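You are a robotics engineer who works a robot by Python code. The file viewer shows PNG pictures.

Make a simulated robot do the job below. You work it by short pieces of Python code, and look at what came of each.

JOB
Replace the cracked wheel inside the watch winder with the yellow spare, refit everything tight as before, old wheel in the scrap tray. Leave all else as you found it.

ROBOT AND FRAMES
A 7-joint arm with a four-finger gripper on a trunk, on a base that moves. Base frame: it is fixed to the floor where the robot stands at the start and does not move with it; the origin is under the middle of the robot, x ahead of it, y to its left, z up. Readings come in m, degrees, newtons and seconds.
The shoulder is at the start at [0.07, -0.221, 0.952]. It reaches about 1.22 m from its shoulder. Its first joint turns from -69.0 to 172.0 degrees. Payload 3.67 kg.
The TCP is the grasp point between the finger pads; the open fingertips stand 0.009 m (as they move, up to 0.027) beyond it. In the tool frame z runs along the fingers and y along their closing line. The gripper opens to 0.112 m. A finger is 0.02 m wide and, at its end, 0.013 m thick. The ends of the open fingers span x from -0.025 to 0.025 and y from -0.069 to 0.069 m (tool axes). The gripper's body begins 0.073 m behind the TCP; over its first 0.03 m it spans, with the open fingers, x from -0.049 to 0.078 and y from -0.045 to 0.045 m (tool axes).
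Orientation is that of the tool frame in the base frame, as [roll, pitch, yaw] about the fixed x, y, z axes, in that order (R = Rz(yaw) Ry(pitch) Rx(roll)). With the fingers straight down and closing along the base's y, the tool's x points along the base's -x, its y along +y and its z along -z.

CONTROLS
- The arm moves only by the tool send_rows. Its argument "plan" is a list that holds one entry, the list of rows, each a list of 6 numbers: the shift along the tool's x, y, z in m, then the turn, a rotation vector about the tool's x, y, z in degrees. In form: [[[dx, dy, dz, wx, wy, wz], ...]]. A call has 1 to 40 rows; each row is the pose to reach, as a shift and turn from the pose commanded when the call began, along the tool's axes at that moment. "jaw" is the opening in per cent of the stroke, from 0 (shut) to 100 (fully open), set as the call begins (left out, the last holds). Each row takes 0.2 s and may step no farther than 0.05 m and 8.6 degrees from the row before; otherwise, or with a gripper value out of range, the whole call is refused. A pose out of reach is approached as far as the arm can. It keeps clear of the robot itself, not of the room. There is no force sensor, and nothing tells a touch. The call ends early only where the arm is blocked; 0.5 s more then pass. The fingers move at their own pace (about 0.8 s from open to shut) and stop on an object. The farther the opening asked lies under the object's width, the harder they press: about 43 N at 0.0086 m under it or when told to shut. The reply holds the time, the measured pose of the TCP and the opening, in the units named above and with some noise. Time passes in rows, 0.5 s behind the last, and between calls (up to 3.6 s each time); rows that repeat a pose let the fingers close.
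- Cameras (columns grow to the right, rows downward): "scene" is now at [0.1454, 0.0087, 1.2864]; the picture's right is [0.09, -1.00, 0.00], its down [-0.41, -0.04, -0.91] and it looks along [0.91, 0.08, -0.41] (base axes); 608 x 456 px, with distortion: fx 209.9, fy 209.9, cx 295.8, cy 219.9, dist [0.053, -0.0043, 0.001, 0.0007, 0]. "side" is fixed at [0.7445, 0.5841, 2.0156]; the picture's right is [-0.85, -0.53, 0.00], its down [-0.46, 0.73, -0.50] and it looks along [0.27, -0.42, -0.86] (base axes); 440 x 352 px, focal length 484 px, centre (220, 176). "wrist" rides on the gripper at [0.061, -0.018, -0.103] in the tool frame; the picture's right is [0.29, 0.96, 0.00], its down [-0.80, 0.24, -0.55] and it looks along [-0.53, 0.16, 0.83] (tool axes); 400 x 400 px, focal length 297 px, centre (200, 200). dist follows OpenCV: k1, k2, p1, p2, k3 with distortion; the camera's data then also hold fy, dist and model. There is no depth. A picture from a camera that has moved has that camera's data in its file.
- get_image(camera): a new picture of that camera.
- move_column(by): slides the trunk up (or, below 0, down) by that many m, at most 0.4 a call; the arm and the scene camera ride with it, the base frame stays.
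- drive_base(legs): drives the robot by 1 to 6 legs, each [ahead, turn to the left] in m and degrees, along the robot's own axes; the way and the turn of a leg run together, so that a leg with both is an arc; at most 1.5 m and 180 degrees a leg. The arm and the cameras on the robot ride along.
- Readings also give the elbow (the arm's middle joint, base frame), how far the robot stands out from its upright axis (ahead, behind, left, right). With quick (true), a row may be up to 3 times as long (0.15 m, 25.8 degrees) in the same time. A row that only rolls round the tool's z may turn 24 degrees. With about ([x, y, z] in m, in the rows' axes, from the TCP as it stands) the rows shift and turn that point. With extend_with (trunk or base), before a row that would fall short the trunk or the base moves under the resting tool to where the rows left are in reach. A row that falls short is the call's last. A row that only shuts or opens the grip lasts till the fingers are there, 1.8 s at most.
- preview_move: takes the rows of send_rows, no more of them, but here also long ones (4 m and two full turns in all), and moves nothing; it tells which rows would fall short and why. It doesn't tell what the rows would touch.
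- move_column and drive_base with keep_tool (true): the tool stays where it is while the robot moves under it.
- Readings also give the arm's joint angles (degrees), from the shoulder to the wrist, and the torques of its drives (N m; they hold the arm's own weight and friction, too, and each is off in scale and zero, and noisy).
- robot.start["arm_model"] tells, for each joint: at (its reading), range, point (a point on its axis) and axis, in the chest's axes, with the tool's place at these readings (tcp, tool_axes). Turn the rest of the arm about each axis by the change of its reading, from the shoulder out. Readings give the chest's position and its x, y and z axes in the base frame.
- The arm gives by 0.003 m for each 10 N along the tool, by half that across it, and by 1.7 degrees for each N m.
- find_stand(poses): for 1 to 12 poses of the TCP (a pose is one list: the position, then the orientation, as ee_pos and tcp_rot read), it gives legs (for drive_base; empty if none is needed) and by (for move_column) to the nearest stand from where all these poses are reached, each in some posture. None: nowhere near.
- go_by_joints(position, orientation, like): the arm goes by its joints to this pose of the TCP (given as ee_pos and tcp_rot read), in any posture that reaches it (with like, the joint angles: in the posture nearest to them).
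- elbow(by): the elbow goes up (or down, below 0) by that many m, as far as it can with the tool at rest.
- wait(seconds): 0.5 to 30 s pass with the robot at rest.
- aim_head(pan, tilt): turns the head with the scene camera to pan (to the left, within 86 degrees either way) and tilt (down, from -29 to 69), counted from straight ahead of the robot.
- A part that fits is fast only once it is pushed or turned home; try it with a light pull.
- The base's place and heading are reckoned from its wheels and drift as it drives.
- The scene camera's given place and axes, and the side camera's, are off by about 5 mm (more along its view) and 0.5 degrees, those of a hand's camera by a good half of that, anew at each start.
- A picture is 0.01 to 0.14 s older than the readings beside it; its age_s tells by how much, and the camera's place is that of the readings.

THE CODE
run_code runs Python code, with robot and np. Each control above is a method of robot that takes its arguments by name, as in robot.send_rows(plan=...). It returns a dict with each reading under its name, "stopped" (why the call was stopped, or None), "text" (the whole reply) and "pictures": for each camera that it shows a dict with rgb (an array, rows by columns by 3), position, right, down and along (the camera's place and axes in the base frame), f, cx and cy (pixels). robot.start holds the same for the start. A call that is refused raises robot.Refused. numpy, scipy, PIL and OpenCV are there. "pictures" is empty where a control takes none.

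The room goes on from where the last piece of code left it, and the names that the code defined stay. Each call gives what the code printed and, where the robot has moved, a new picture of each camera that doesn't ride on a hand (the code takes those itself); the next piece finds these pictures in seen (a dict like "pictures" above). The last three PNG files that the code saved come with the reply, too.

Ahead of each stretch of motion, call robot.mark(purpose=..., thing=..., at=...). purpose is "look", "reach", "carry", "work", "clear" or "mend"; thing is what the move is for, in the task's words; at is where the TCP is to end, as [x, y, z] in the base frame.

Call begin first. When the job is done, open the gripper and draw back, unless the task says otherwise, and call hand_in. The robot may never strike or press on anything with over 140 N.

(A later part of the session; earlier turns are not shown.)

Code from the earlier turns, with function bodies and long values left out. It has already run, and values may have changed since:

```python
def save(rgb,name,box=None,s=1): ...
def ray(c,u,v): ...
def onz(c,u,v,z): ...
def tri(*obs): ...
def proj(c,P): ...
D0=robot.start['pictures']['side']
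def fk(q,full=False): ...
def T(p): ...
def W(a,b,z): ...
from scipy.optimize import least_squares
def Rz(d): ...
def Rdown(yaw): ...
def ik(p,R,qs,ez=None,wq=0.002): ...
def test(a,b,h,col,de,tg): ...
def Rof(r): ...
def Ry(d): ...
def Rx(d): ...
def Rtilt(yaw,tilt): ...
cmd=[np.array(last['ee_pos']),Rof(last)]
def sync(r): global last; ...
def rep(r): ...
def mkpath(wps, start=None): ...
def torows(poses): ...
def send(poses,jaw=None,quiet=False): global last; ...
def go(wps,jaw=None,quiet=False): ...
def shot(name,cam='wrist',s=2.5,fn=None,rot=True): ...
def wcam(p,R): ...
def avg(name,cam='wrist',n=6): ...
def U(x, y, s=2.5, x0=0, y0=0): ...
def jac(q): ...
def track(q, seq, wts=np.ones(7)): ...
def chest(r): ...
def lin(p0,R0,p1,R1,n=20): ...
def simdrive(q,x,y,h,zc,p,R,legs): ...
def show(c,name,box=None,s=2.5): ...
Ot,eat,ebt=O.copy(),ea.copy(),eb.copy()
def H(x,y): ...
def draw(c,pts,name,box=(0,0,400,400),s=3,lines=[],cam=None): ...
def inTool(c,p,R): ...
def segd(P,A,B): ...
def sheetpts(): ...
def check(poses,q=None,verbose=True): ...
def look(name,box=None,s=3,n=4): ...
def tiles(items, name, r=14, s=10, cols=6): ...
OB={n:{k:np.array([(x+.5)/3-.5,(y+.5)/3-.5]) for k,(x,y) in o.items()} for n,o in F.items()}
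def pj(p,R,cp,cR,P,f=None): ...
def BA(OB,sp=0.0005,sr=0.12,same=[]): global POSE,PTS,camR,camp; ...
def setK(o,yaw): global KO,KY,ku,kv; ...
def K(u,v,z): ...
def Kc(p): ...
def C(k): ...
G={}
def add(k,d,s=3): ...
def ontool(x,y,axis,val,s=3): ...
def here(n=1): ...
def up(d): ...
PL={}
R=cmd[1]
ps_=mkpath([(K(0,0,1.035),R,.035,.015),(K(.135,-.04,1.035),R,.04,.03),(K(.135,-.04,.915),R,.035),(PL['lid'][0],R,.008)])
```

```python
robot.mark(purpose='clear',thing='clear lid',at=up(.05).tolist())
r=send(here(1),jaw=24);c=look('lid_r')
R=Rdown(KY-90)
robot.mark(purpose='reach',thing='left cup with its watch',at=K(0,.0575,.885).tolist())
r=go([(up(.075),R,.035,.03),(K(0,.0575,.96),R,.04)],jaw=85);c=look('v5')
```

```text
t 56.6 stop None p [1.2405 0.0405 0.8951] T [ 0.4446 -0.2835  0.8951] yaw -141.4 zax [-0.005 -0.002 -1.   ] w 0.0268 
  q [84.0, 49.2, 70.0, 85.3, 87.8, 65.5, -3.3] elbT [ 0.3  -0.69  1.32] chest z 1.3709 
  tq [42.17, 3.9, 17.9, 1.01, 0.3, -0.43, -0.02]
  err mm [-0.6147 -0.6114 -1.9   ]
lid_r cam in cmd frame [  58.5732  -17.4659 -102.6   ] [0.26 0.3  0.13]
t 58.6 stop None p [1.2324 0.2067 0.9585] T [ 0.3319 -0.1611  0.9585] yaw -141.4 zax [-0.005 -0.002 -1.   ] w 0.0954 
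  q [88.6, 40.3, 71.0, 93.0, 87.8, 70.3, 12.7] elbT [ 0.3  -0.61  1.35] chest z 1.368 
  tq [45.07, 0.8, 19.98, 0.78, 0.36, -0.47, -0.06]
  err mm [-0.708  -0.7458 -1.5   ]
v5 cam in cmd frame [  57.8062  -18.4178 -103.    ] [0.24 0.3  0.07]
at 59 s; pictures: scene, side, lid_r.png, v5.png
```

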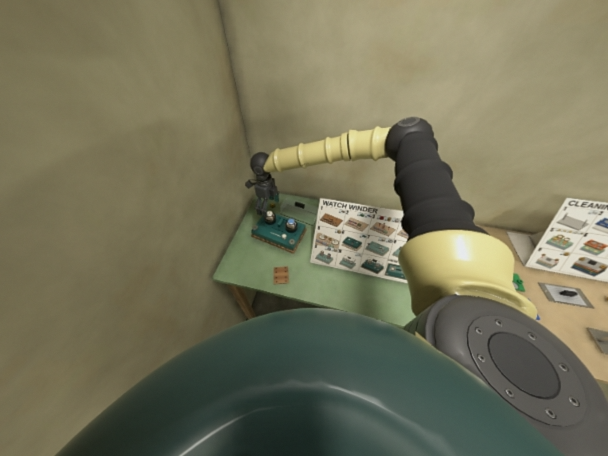

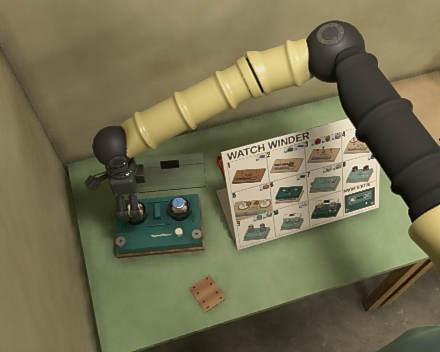

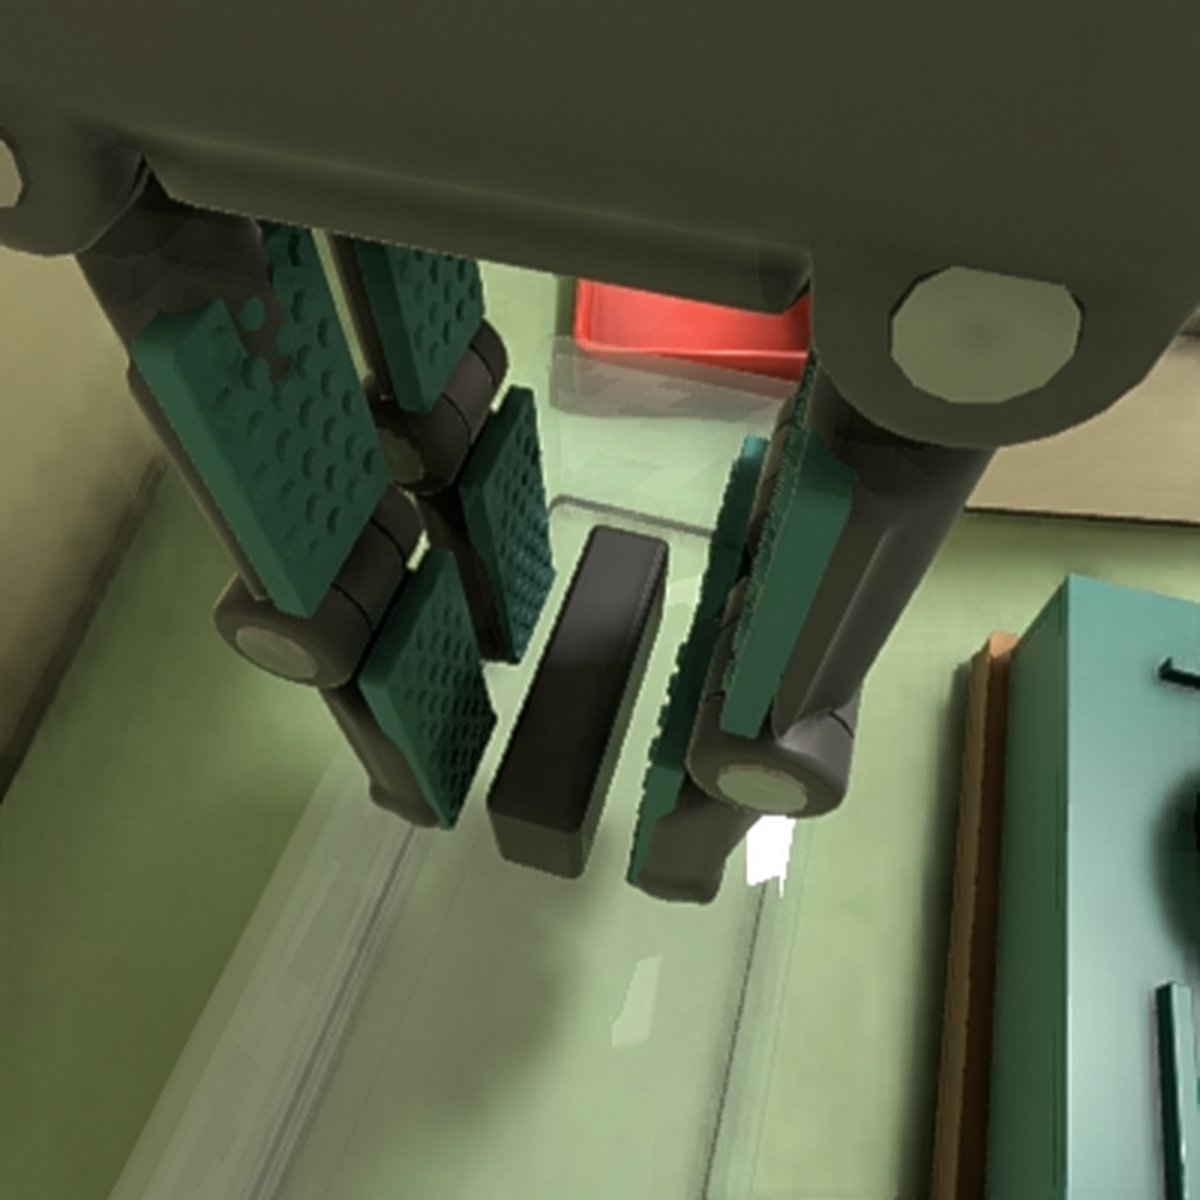

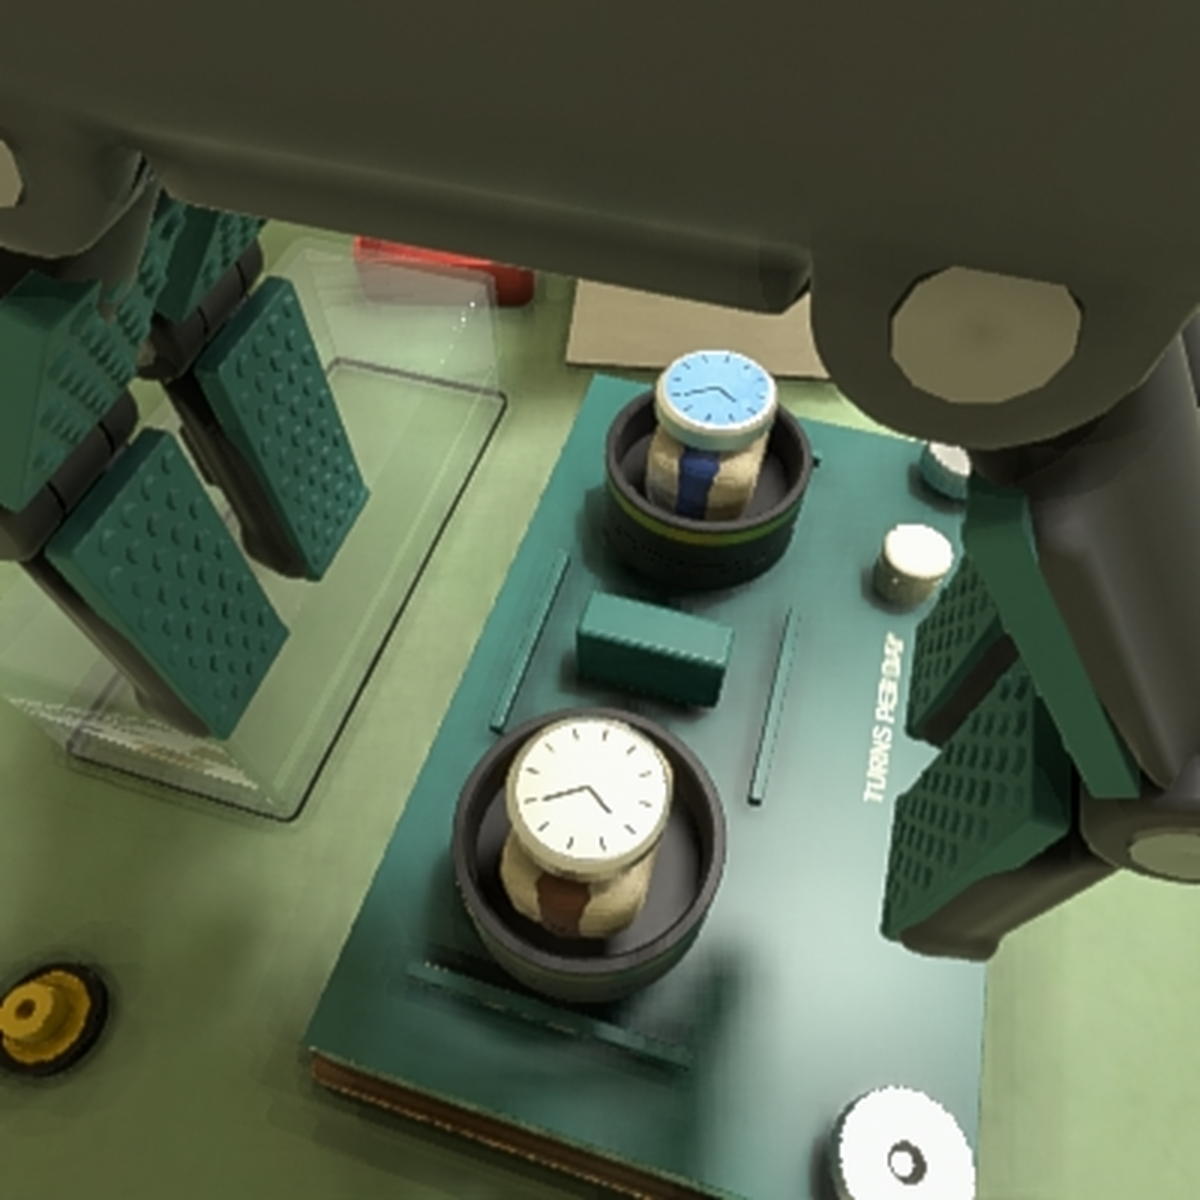

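```python
add('v5',dict(wB=(717,387),wW=(589,786),nutL=(905,1161),knob=(917,550),yel=(25,1010),cBR=(594,375),shB=(566,361)))
add('lid_r',dict(cBR=(1070,574)))
SAME=[('nutL','nutR'),('wW','wB'),('hBL','hBR'),('hFL','hBL'),('hFR','hBR')]
BA(OB,same=SAME)
for n in PTS: print(n,Kc(PTS[n]))
def circ(c,r,a0=0,a1=360,n=73): 
    t=np.radians(np.linspace(a0,a1,n));return np.array(c)+r*(np.cos(t)[:,None]*ku+np.sin(t)[:,None]*kv)
def dr(k,lines,name='a',box=(0,0,400,400),s=3,pts=[]): draw(C(k),pts,name,box,s,lines)
c=C('v5')
rim=[(453,843),(727,835),(590,708),(585,977),(490,743),(695,750),(690,925),(492,935)]
for z in (.872,.876,.88):
    P=np.array([Kc(onz(c,*U(x,y,3),z))[:2] for x,y in rim]);s=least_squares(lambda a:np.linalg.norm(P-a[:2],axis=1)-a[2],[0,.057,.03]);print(z,s.x,s.fun.round(4))
for z in (.866,.87): print([Kc(onz(c,*U(x,y,3),z)).round(4) for x,y in [(594,592),(734,627),(724,665),(578,631)]])
print([Kc(onz(c,*U(x,y,3),.851)).round(4) for x,y in [(576,673),(715,706),(308,1045),(594,375),(985,980)]])
print(ontool(221,738,0,.025,3),ontool(884,935,0,.025,3))
```

```text
cost 18.45313456516171 n 164 cam [ 1.6544 -2.8967 -0.7261] [-0.1711 -0.2756 -0.0565] fing [ 0.0403  0.0125 -0.0735]
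lid_r [-0.1  -0.02  0.1 ] [0.   0.02 0.  ]
v1 [0.13 0.16 0.05] [ 0.1  -0.05 -0.04]
v2 [-0.37  0.05 -0.47] [-0.    0.06 -0.01]
v3 [-0.04 -0.53 -0.1 ] [-0.01  0.01  0.09]
v4 [ 0.19  0.18 -0.06] [-0.01  0.01  0.1 ]
v5 [0.18 0.1  0.48] [-0.02  0.01 -0.1 ]
nutL [ 0.2663 -0.1059  0.8622] [0.1, 0.3, 0.2]
nutR [ 0.2267 -0.2971  0.8622] [0.4, 0.3, 0.0, 0.3]
knob [ 0.2477 -0.2547  0.8624] [0.3, 0.3, 0.7, 0.3]
wW [ 0.3322 -0.1603  0.9016] [0.3, 0.5, 0.1, 0.5, 0.4]
wB [ 0.3089 -0.2735  0.9017] [0.3, 0.2, 0.2, 0.4, 0.3]
yel [ 0.4742 -0.1218  0.8163] [0.3, 0.1, 0.1]
hBL [ 0.3316 -0.1937  0.9346] [0.4, 0.3, 0.2, 0.2]
hBR [ 0.3215 -0.2429  0.934 ] [0.7, 0.4, 0.2, 0.5]
shB [ 0.3653 -0.3939  0.8017] [0.3, 0.4, 0.3, 0.2]
plate [ 0.1331 -0.302   0.8031] [0.1, 0.0]
hFL [ 0.3184 -0.1903  0.9351] [1.0, 0.4, 0.6]
hFR [ 0.3089 -0.24    0.9349] [0.4, 0.3, 0.3]
cBR [ 0.3472 -0.3359  0.8473] [0.4, 0.1, 0.6, 0.3, 0.1]
nutL [-0.0752  0.0974  0.8622]
nutR [-0.0756 -0.0978  0.8622]
knob [-0.0636 -0.0521  0.8624]
wW [0.0003 0.0573 0.9016]
wB [ 0.0001 -0.0583  0.9017]
yel [0.1317 0.1235 0.8163]
hBL [0.0064 0.0245 0.9346]
hBR [ 0.0063 -0.0258  0.934 ]
shB [ 0.0795 -0.165   0.8017]
plate [-0.1664 -0.1214  0.8031]
hFL [-0.0072  0.0251  0.9351]
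hFR [-0.0066 -0.0255  0.9349]
cBR [ 0.0501 -0.1117  0.8473]
0.872 [0.001  0.0552 0.0304] [-0.0004  0.0001 -0.0008  0.0006  0.0007  0.0005 -0.0007 -0.0001]
0.876 [0.0005 0.0566 0.0298] [-0.0004  0.0001 -0.0007  0.0006  0.0006  0.0005 -0.0007 -0.0001]
0.88 [0.0001 0.0579 0.0291] [-0.0004  0.0001 -0.0007  0.0006  0.0006  0.0005 -0.0007 -0.0001]
[array([ 0.0195, -0.0098,  0.866 ]), array([-0.019 , -0.0097,  0.866 ]), array([-0.0189,  0.0024,  0.866 ]), array([0.0199, 0.0033, 0.866 ])]
[array([ 0.0187, -0.0072,  0.87  ]), array([-0.019, -0.007,  0.87 ]), array([-0.0189,  0.0047,  0.87  ]), array([0.0191, 0.0056, 0.87  ])]
[array([0.0195, 0.0075, 0.851 ]), array([-0.0191,  0.0064,  0.851 ]), array([0.0473, 0.1115, 0.851 ]), array([ 0.049 , -0.1074,  0.851 ]), array([-0.0918,  0.0562,  0.851 ])]
[0.025  0.0478 0.015 ] [ 0.025  -0.0478  0.0151]
at 59 s; pictures: none, as the robot has not moved
```

```python
R=Rdown(KY-90)
G['cupL']=(K(0.0003,.0573,.880),R)
robot.mark(purpose='reach',thing='left cup with its watch',at=G['cupL'][0].tolist())
r=go([(K(0.0003,.0573,.90),R,.03),(*G['cupL'],.012)],jaw=68);c=look('cupL_0')
r=send(here(1),jaw=43);c=look('cupL_g')
robot.mark(purpose='work',thing='left cup: pull off its shaft',at=up(.008).tolist())
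r=go([(up(.008),R,.003)]);c=look('cupL_l')
```

```text
t 60.0 stop None p [1.232  0.2067 0.8795] T [ 0.3316 -0.1613  0.8795] yaw -141.4 zax [-0.005 -0.002 -1.   ] w 0.076 
  q [82.9, 38.2, 69.8, 88.5, 84.6, 65.5, 12.0] elbT [ 0.3  -0.59  1.3 ] chest z 1.3707 
  tq [45.66, 3.11, 18.27, 1.93, 0.18, -0.49, 0.0]
  err mm [-1.1389 -0.3866 -0.5   ]
cupL_0 cam in cmd frame [  58.5398  -16.5008 -103.4   ] [0.24 0.27 0.08]
t 61.1 stop None p [1.2321 0.2073 0.8797] T [ 0.3313 -0.1608  0.8797] yaw -141.5 zax [ 0.001 -0.004 -1.   ] w 0.0568 
  q [82.9, 38.2, 69.6, 88.8, 84.2, 65.4, 12.4] elbT [ 0.3  -0.59  1.3 ] chest z 1.3707 
  tq [46.49, 1.5, 18.36, 0.81, 0.17, -0.72, -0.05]
  err mm [-1.0389  0.2134 -0.3   ]
cupL_g cam in cmd frame [  58.4887  -20.1239 -103.4   ] [-0.08  0.34  0.11]
t 62.1 stop None p [1.2326 0.2059 0.8863] T [ 0.3326 -0.1616  0.8863] yaw -141.4 zax [-0.  0. -1.] w 0.0568 
  q [83.4, 38.5, 69.8, 89.3, 84.6, 65.7, 12.3] elbT [ 0.3  -0.6   1.31] chest z 1.3707 
  tq [48.09, 3.48, 19.11, 0.95, -0.08, -0.2, 0.04]
  err mm [-0.5389 -1.1866 -1.7   ]
cupL_l cam in cmd frame [  57.6635  -17.9678 -102.7   ] [0.07 0.46 0.06]
at 62 s; pictures: scene, side, cupL_0.png, cupL_g.png, cupL_l.png
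```

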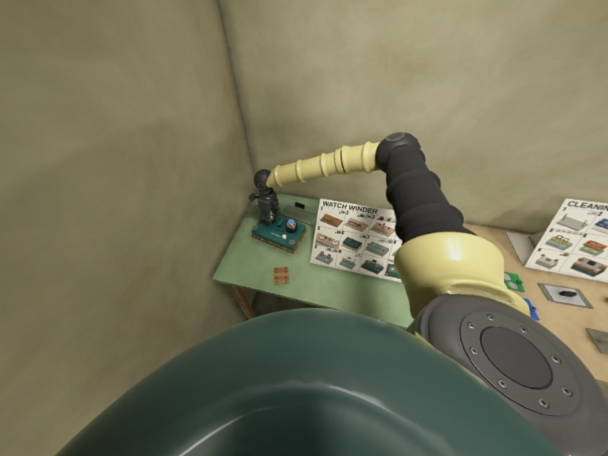

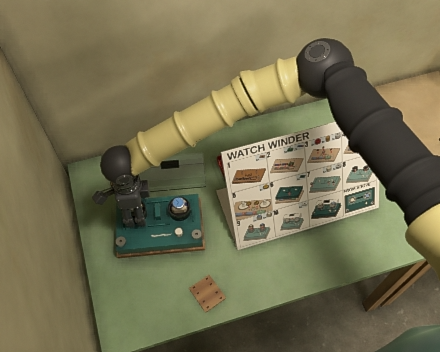

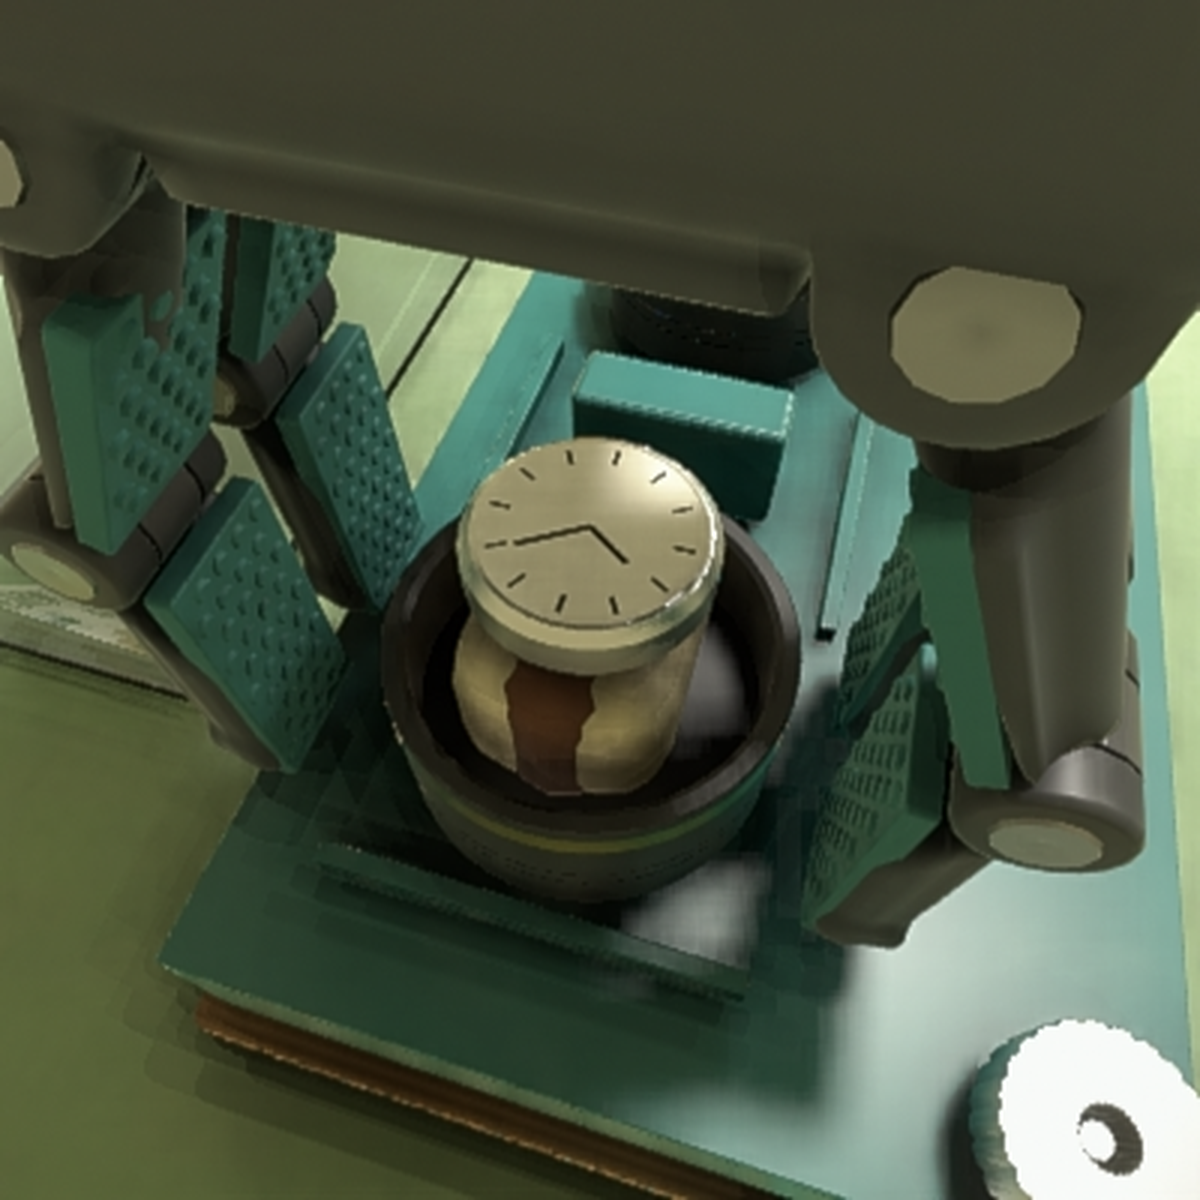

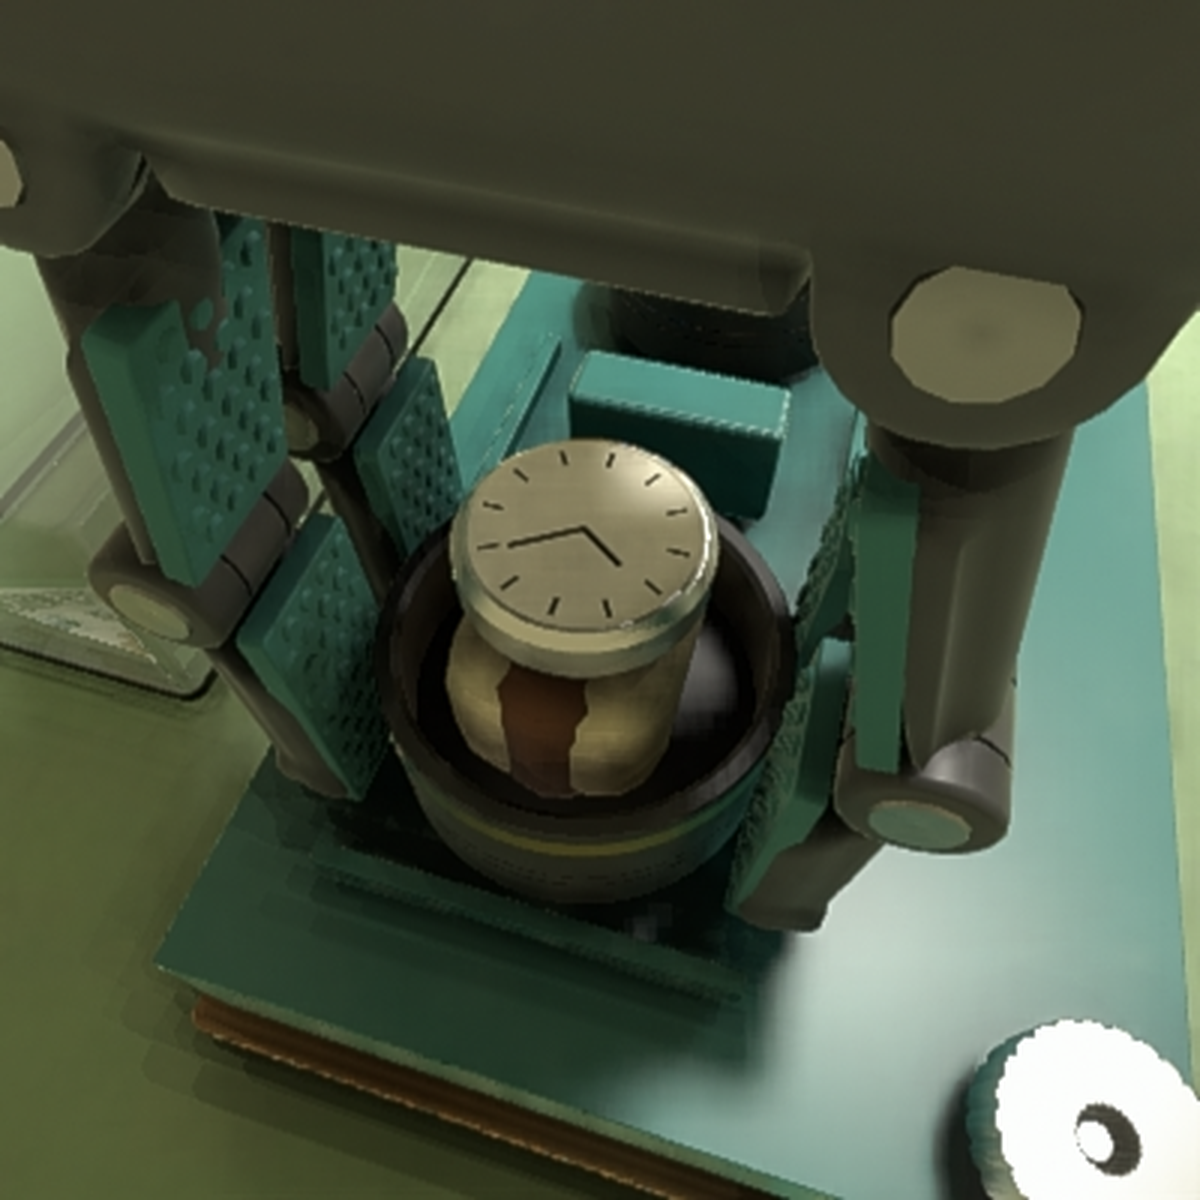

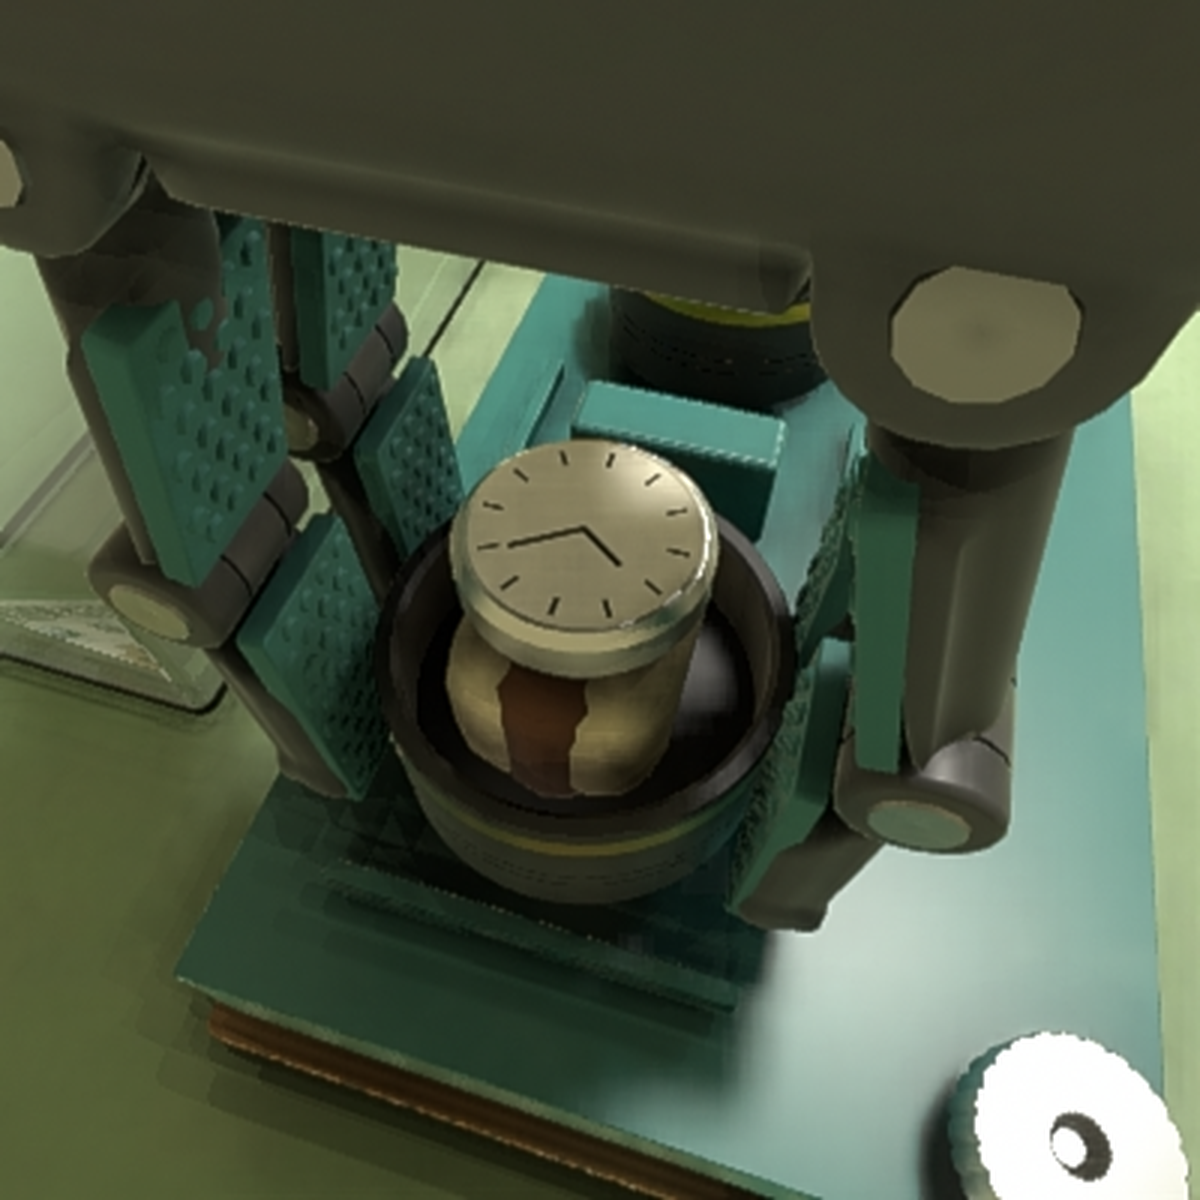

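```python
add('cupL_0',dict(wW=(591,525),nutL=(1109,1139),cBL=(159,963),tBR=(592,351),tFR=(796,393),tFL=(786,437),tBL=(572,393),ribF=(826,637)))
add('cupL_g',dict(nutL=(1108,1139),cBL=(154,961),tBR=(588,351),tFR=(791,393),tFL=(781,437),tBL=(568,393)))
add('v5',dict(cBL=(308,1045),tBR=(594,592),tFR=(734,627),tFL=(724,665),tBL=(578,631),ribF=(755,804)))
BA(OB,same=SAME+[('cBL','cBR'),('tBR','tBL'),('tFR','tFL'),('tFR','tBR')])
for n in PTS: print(n,Kc(PTS[n]))
cc=Kc(PTS['wW'])
dr('cupL_0',[circ(K(cc[0],cc[1],z),.0288) for z in (.877,.851)]+[circ(K(cc[0],cc[1],.877),.025)],'a',(100,130,300,330),6)
```

```text
cost 27.48727942603655 n 220 cam [ 1.7369 -2.8112 -0.6667] [-0.1327 -0.325  -0.067 ] fing [ 0.02    0.0011 -0.0728]
cupL_0 [ 0.47 -0.3  -0.  ] [0.09 0.01 0.01]
cupL_g [-0.06  0.09 -0.25] [-0.05  0.04 -0.02]
lid_r [-0.21  0.05  0.19] [ 0.01  0.03 -0.  ]
v1 [0.13 0.21 0.01] [ 0.13 -0.04 -0.03]
v2 [-0.34  0.1  -0.47] [ 0.    0.04 -0.  ]
v3 [-0.11 -0.48 -0.07] [-0.02  0.01  0.12]
v4 [ 0.06  0.21 -0.01] [-0.01  0.03  0.12]
v5 [0.09 0.08 0.68] [-0.03 -0.02 -0.1 ]
nutL [ 0.2662 -0.1061  0.8627] [0.2, 0.3, 0.4, 0.3, 0.5]
nutR [ 0.2267 -0.2971  0.8627] [0.4, 0.3, 0.0, 0.3]
knob [ 0.2476 -0.2548  0.8628] [0.3, 0.3, 0.7, 0.3]
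wW [ 0.3319 -0.1603  0.9017] [0.2, 0.4, 0.2, 0.6, 0.1, 0.5]
wB [ 0.3088 -0.2736  0.902 ] [0.4, 0.2, 0.2, 0.5, 0.2]
yel [ 0.4741 -0.1219  0.8164] [0.3, 0.0, 0.1]
hBL [ 0.3314 -0.1937  0.9348] [0.4, 0.3, 0.2, 0.2]
hBR [ 0.3214 -0.2429  0.9342] [0.7, 0.4, 0.2, 0.5]
shB [ 0.3652 -0.3939  0.8022] [0.3, 0.4, 0.3, 0.1]
plate [ 0.1331 -0.3021  0.8034] [0.1, 0.0]
hFL [ 0.3183 -0.1903  0.9353] [1.0, 0.4, 0.6]
hFR [ 0.3088 -0.24    0.9351] [0.4, 0.3, 0.3]
cBR [ 0.3471 -0.3358  0.8478] [0.4, 0.2, 0.6, 0.3, 0.2]
cBL [ 0.3903 -0.1173  0.8481] [0.2, 0.6, 0.5]
tBR [ 0.338  -0.2268  0.8707] [0.2, 0.3, 1.0]
tFR [ 0.3003 -0.2192  0.8704] [0.3, 0.3, 0.3]
tFL [ 0.3024 -0.2079  0.8704] [0.4, 0.2, 0.5]
tBL [ 0.3405 -0.2145  0.8711] [0.3, 0.2, 0.6]
ribF [ 0.2923 -0.1805  0.8497] [0.0, 0.0]
nutL [-0.0753  0.0972  0.8627]
nutR [-0.0757 -0.0978  0.8627]
knob [-0.0637 -0.0522  0.8628]
wW [0.     0.0572 0.9017]
wB [ 0.0001 -0.0583  0.902 ]
yel [0.1316 0.1233 0.8164]
hBL [0.0062 0.0245 0.9348]
hBR [ 0.0062 -0.0258  0.9342]
shB [ 0.0794 -0.1649  0.8022]
plate [-0.1663 -0.1215  0.8034]
hFL [-0.0073  0.0251  0.9353]
hFR [-0.0067 -0.0255  0.9351]
cBR [ 0.05   -0.1117  0.8478]
cBL [0.0486 0.1111 0.8481]
tBR [ 0.0193 -0.0067  0.8707]
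tFR [-0.0192 -0.0069  0.8704]
tFL [-0.0194  0.0047  0.8704]
tBL [0.0193 0.0058 0.8711]
ribF [-0.0347  0.0296  0.8497]
at 62 s; pictures: a.png
```

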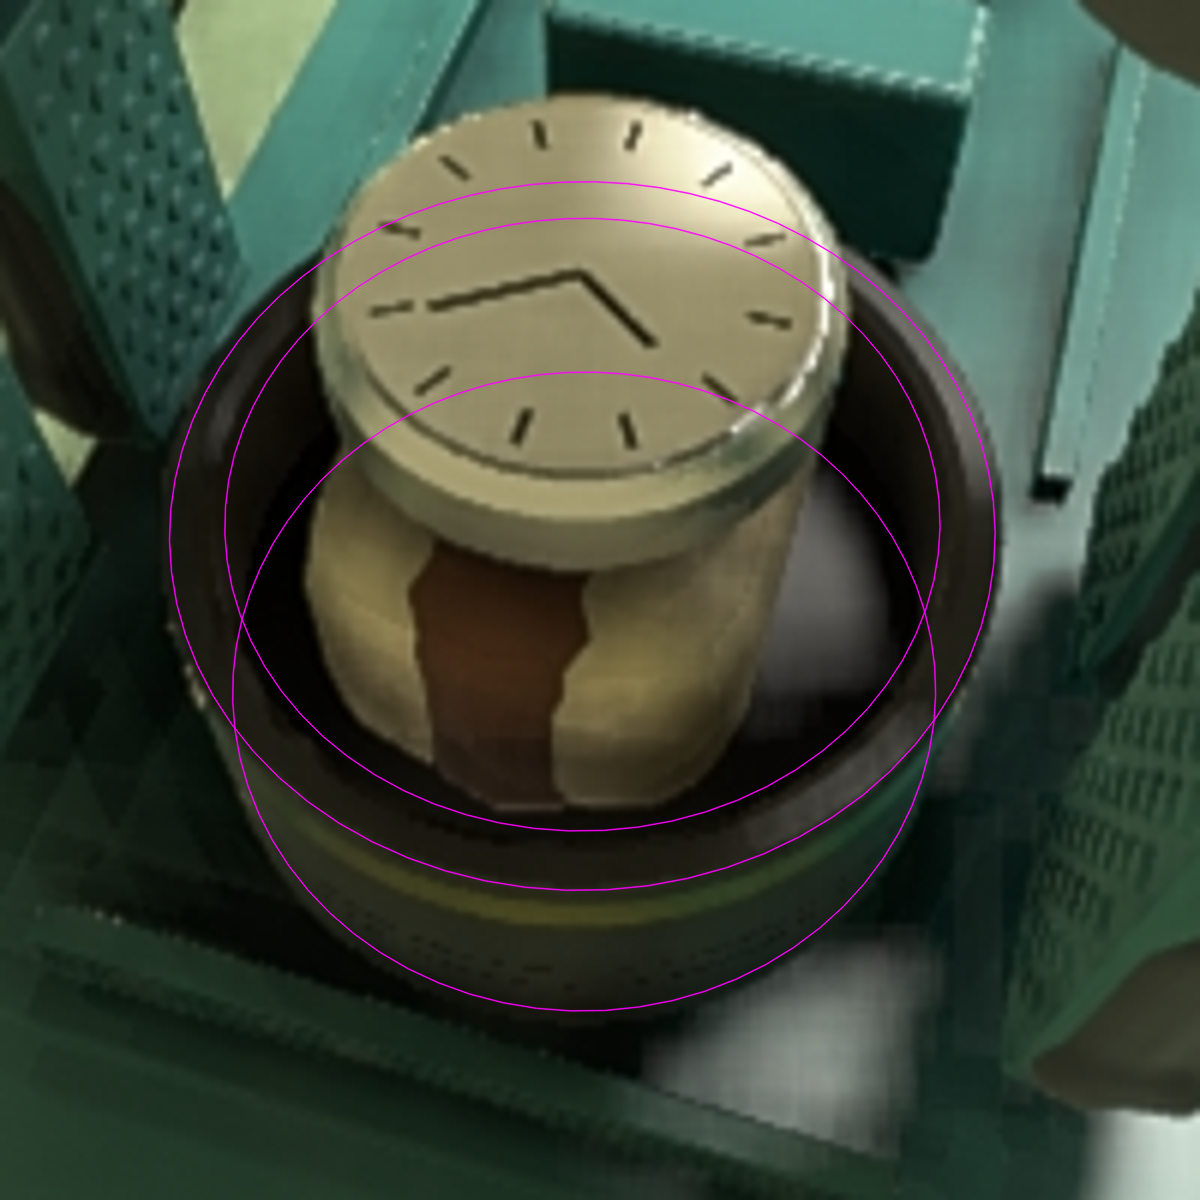

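```python
def Told(p): p=np.array(p)-Ot; return np.array([p@eat,p@ebt,p[2]])
print([Told(onz(D0,u/2.5,v/2.5,.803)).round(3) for u,v in [(473,718),(521,687),(565,744),(516,779)]])
R=Rdown(KY-90)
PL['cupL']=(W(.06,-.122,.8285),R)
robot.mark(purpose='carry',thing='left cup with its watch',at=PL['cupL'][0].tolist())
r=go([(G['cupL'][0]+[0,0,.022],R,.008)]);c=look('cupL_u')
ps_=mkpath([(G['cupL'][0]+[0,0,.055],R,.025,.02),(W(.06,-.122,.93),R,.04,.04),(W(.06,-.122,.845),R,.03),(*PL['cupL'],.008)])
check(ps_);r=send(ps_);c=look('cupL_p')
```

```text
[array([ 0.11 , -0.24 ,  0.803]), array([ 0.126, -0.296,  0.803]), array([ 0.056, -0.321,  0.803]), array([ 0.037, -0.264,  0.803])]
t 63.0 stop None p [1.2327 0.2065 0.8997] T [ 0.3323 -0.161   0.8997] yaw -141.5 zax [-0.  0. -1.] w 0.0568 
  q [84.4, 39.0, 69.9, 90.1, 85.2, 66.5, 12.4] elbT [ 0.3  -0.6   1.32] chest z 1.3707 
  tq [48.31, 3.79, 19.57, 1.0, -0.19, -0.32, 0.05]
  err mm [-0.4389 -0.5866 -2.3   ]
cupL_u cam in cmd frame [  57.6011  -17.8896 -103.9   ] [-0.03  0.48  0.07]
rows 14 q end [ 78.  27.  66. 107.  70.  66.  46.] margin [ 83.  50.  76.  32.  78.  45. 126.] sheet clear upper/fore/hand [0.118 0.091 0.148] elbow z min 1.26
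t 66.2 stop None p [1.0482 0.4107 0.8306] T [ 0.0598 -0.1225  0.8306] yaw -141.4 zax [-0.  0. -1.] w 0.0568 
  q [78.3, 26.8, 65.7, 106.8, 69.9, 65.6, 46.1] elbT [ 0.27 -0.5   1.26] chest z 1.3712 
  tq [38.92, 1.45, 15.55, 5.1, 0.17, -0.35, -0.05]
  err mm [-0.5007 -0.2274  2.1   ]
cupL_p cam in cmd frame [  59.0582  -17.57   -104.5   ] [0.14 0.45 0.12]
at 66 s; pictures: scene, side, cupL_u.png, cupL_p.png
```

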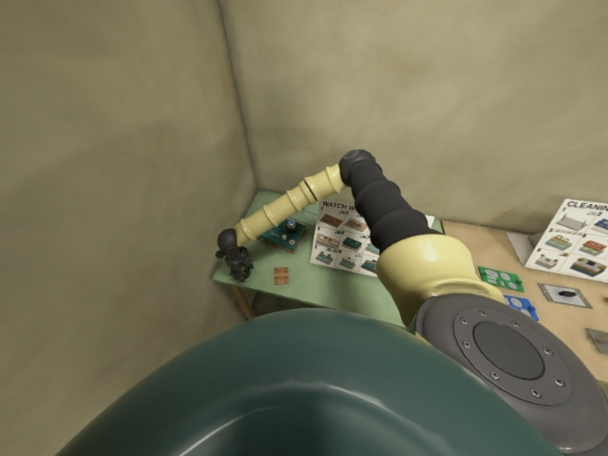

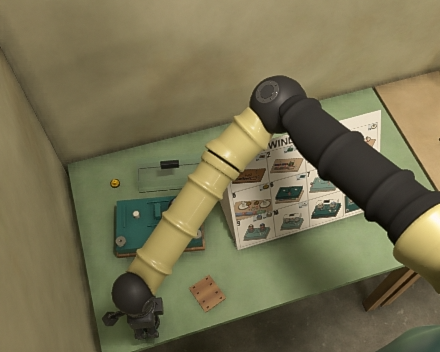

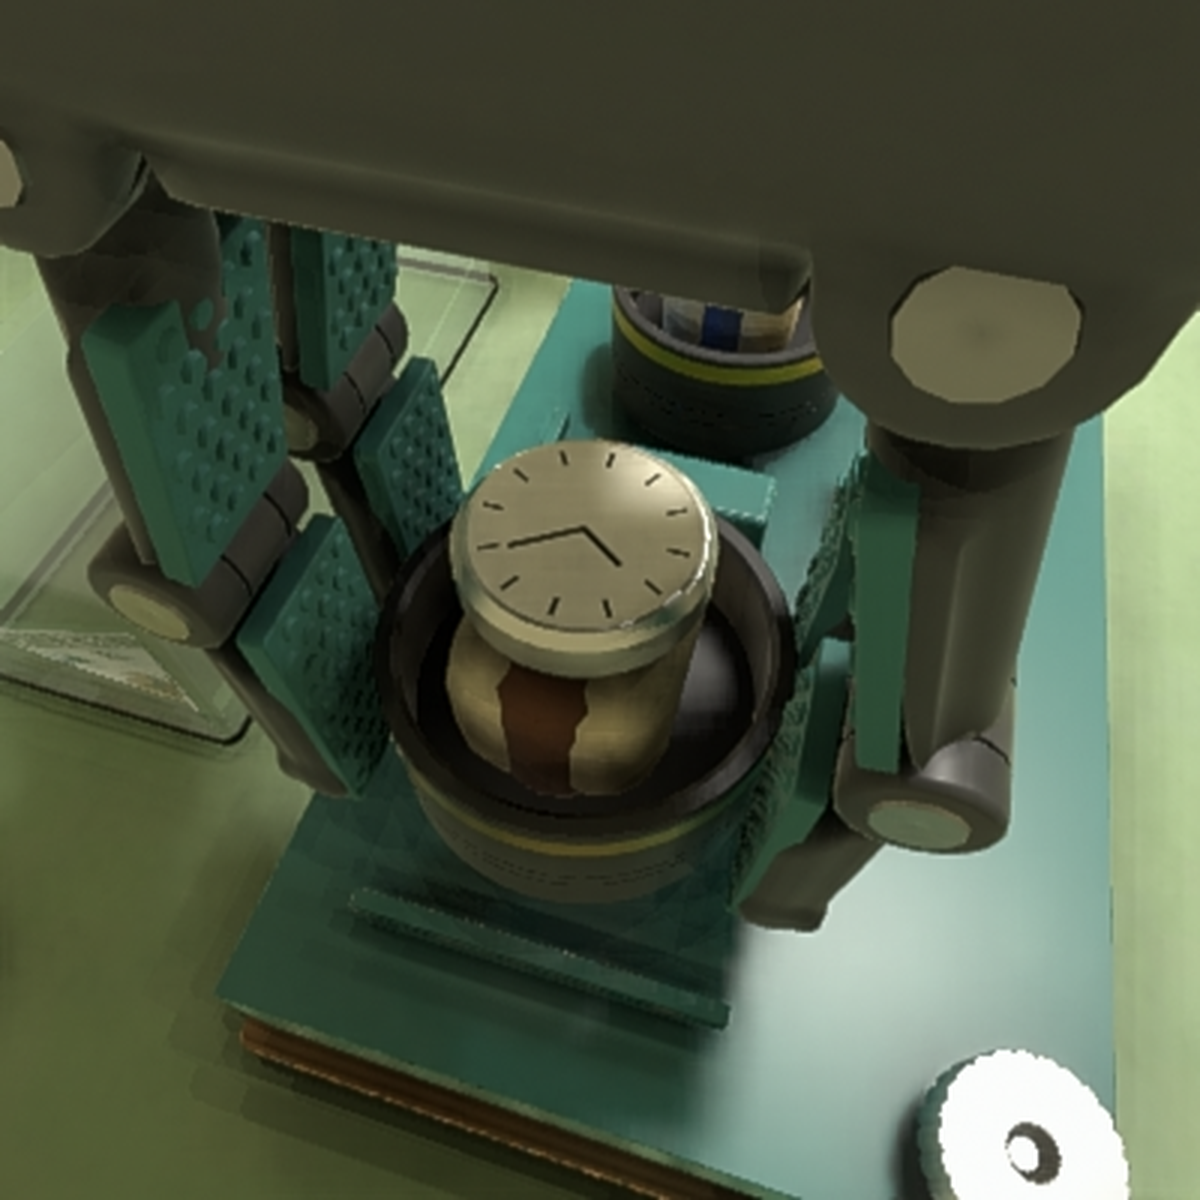

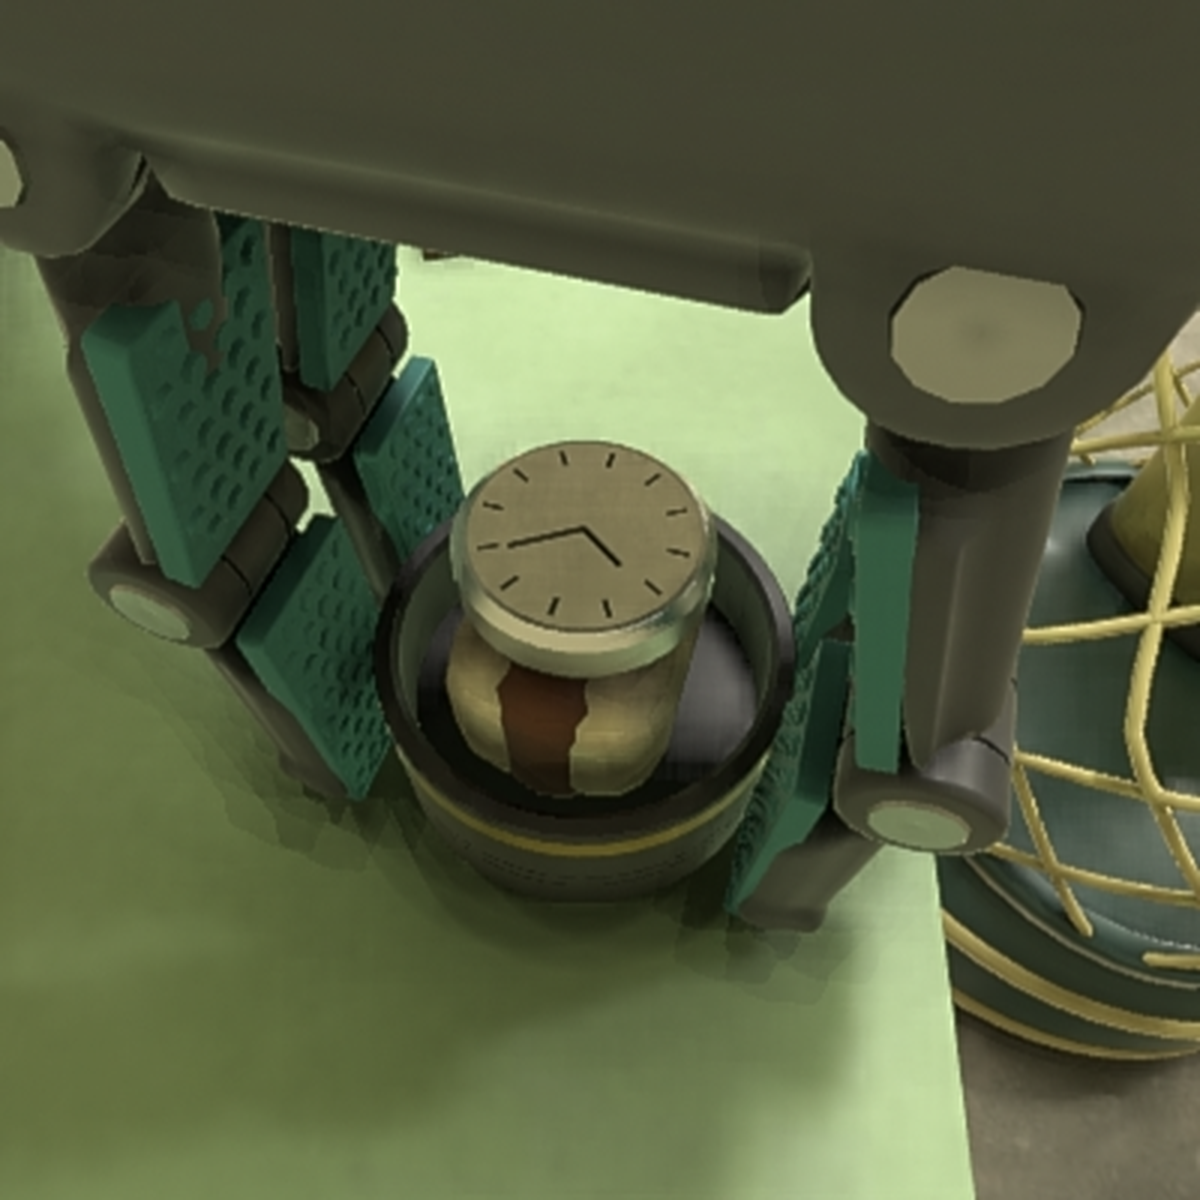

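```python
robot.mark(purpose='clear',thing='left cup with its watch',at=up(.08).tolist())
r=send(here(1),jaw=66);c=look('cupL_r')
R=Rdown(KY-90)
robot.mark(purpose='reach',thing='right cup with its watch',at=K(0,-.058,.88).tolist())
ps_=mkpath([(up(.135),R,.04,.05),(K(0,-.058,.955),R,.045)])
check(ps_+mkpath([(K(0,-.058,.88),R,.03)],ps_[-1]));r=send(ps_);c=look('v6')
```

```text
t 66.8 stop None p [1.048  0.4094 0.8282] T [ 0.0604 -0.1236  0.8282] yaw -141.5 zax [-0.001  0.001 -1.   ] w 0.0737 
  q [78.2, 26.8, 65.7, 106.8, 69.8, 65.5, 46.1] elbT [ 0.27 -0.5   1.26] chest z 1.371 
  tq [42.39, 0.11, 16.75, 5.82, 0.13, -0.26, 0.02]
  err mm [-0.7007 -1.5274 -0.3   ]
cupL_r cam in cmd frame [  57.7159  -16.8501 -105.2   ] [0.21 0.5  0.14]
rows 15 q end [ 85.  50.  66. 102.  80.  63.  15.] margin [ 80.  50.  77.  30.  81.  43. 126.] sheet clear upper/fore/hand [0.129 0.024 0.035] elbow z min 1.27
t 69.5 stop None p [1.1423 0.1352 0.9547] T [ 0.3085 -0.2737  0.9547] yaw -141.2 zax [-0.001  0.004 -1.   ] w 0.0737 
  q [90.0, 52.4, 67.7, 106.0, 83.6, 68.5, 14.3] elbT [ 0.29 -0.72  1.36] chest z 1.3694 
  tq [37.95, 0.06, 18.46, 1.17, 0.2, -0.3, 0.11]
  err mm [-0.5343 -0.1979 -0.3   ]
v6 cam in cmd frame [  57.9103  -17.6284 -104.4   ] [0.28 0.54 0.02]
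at 69 s; pictures: scene, side, cupL_r.png, v6.png
```

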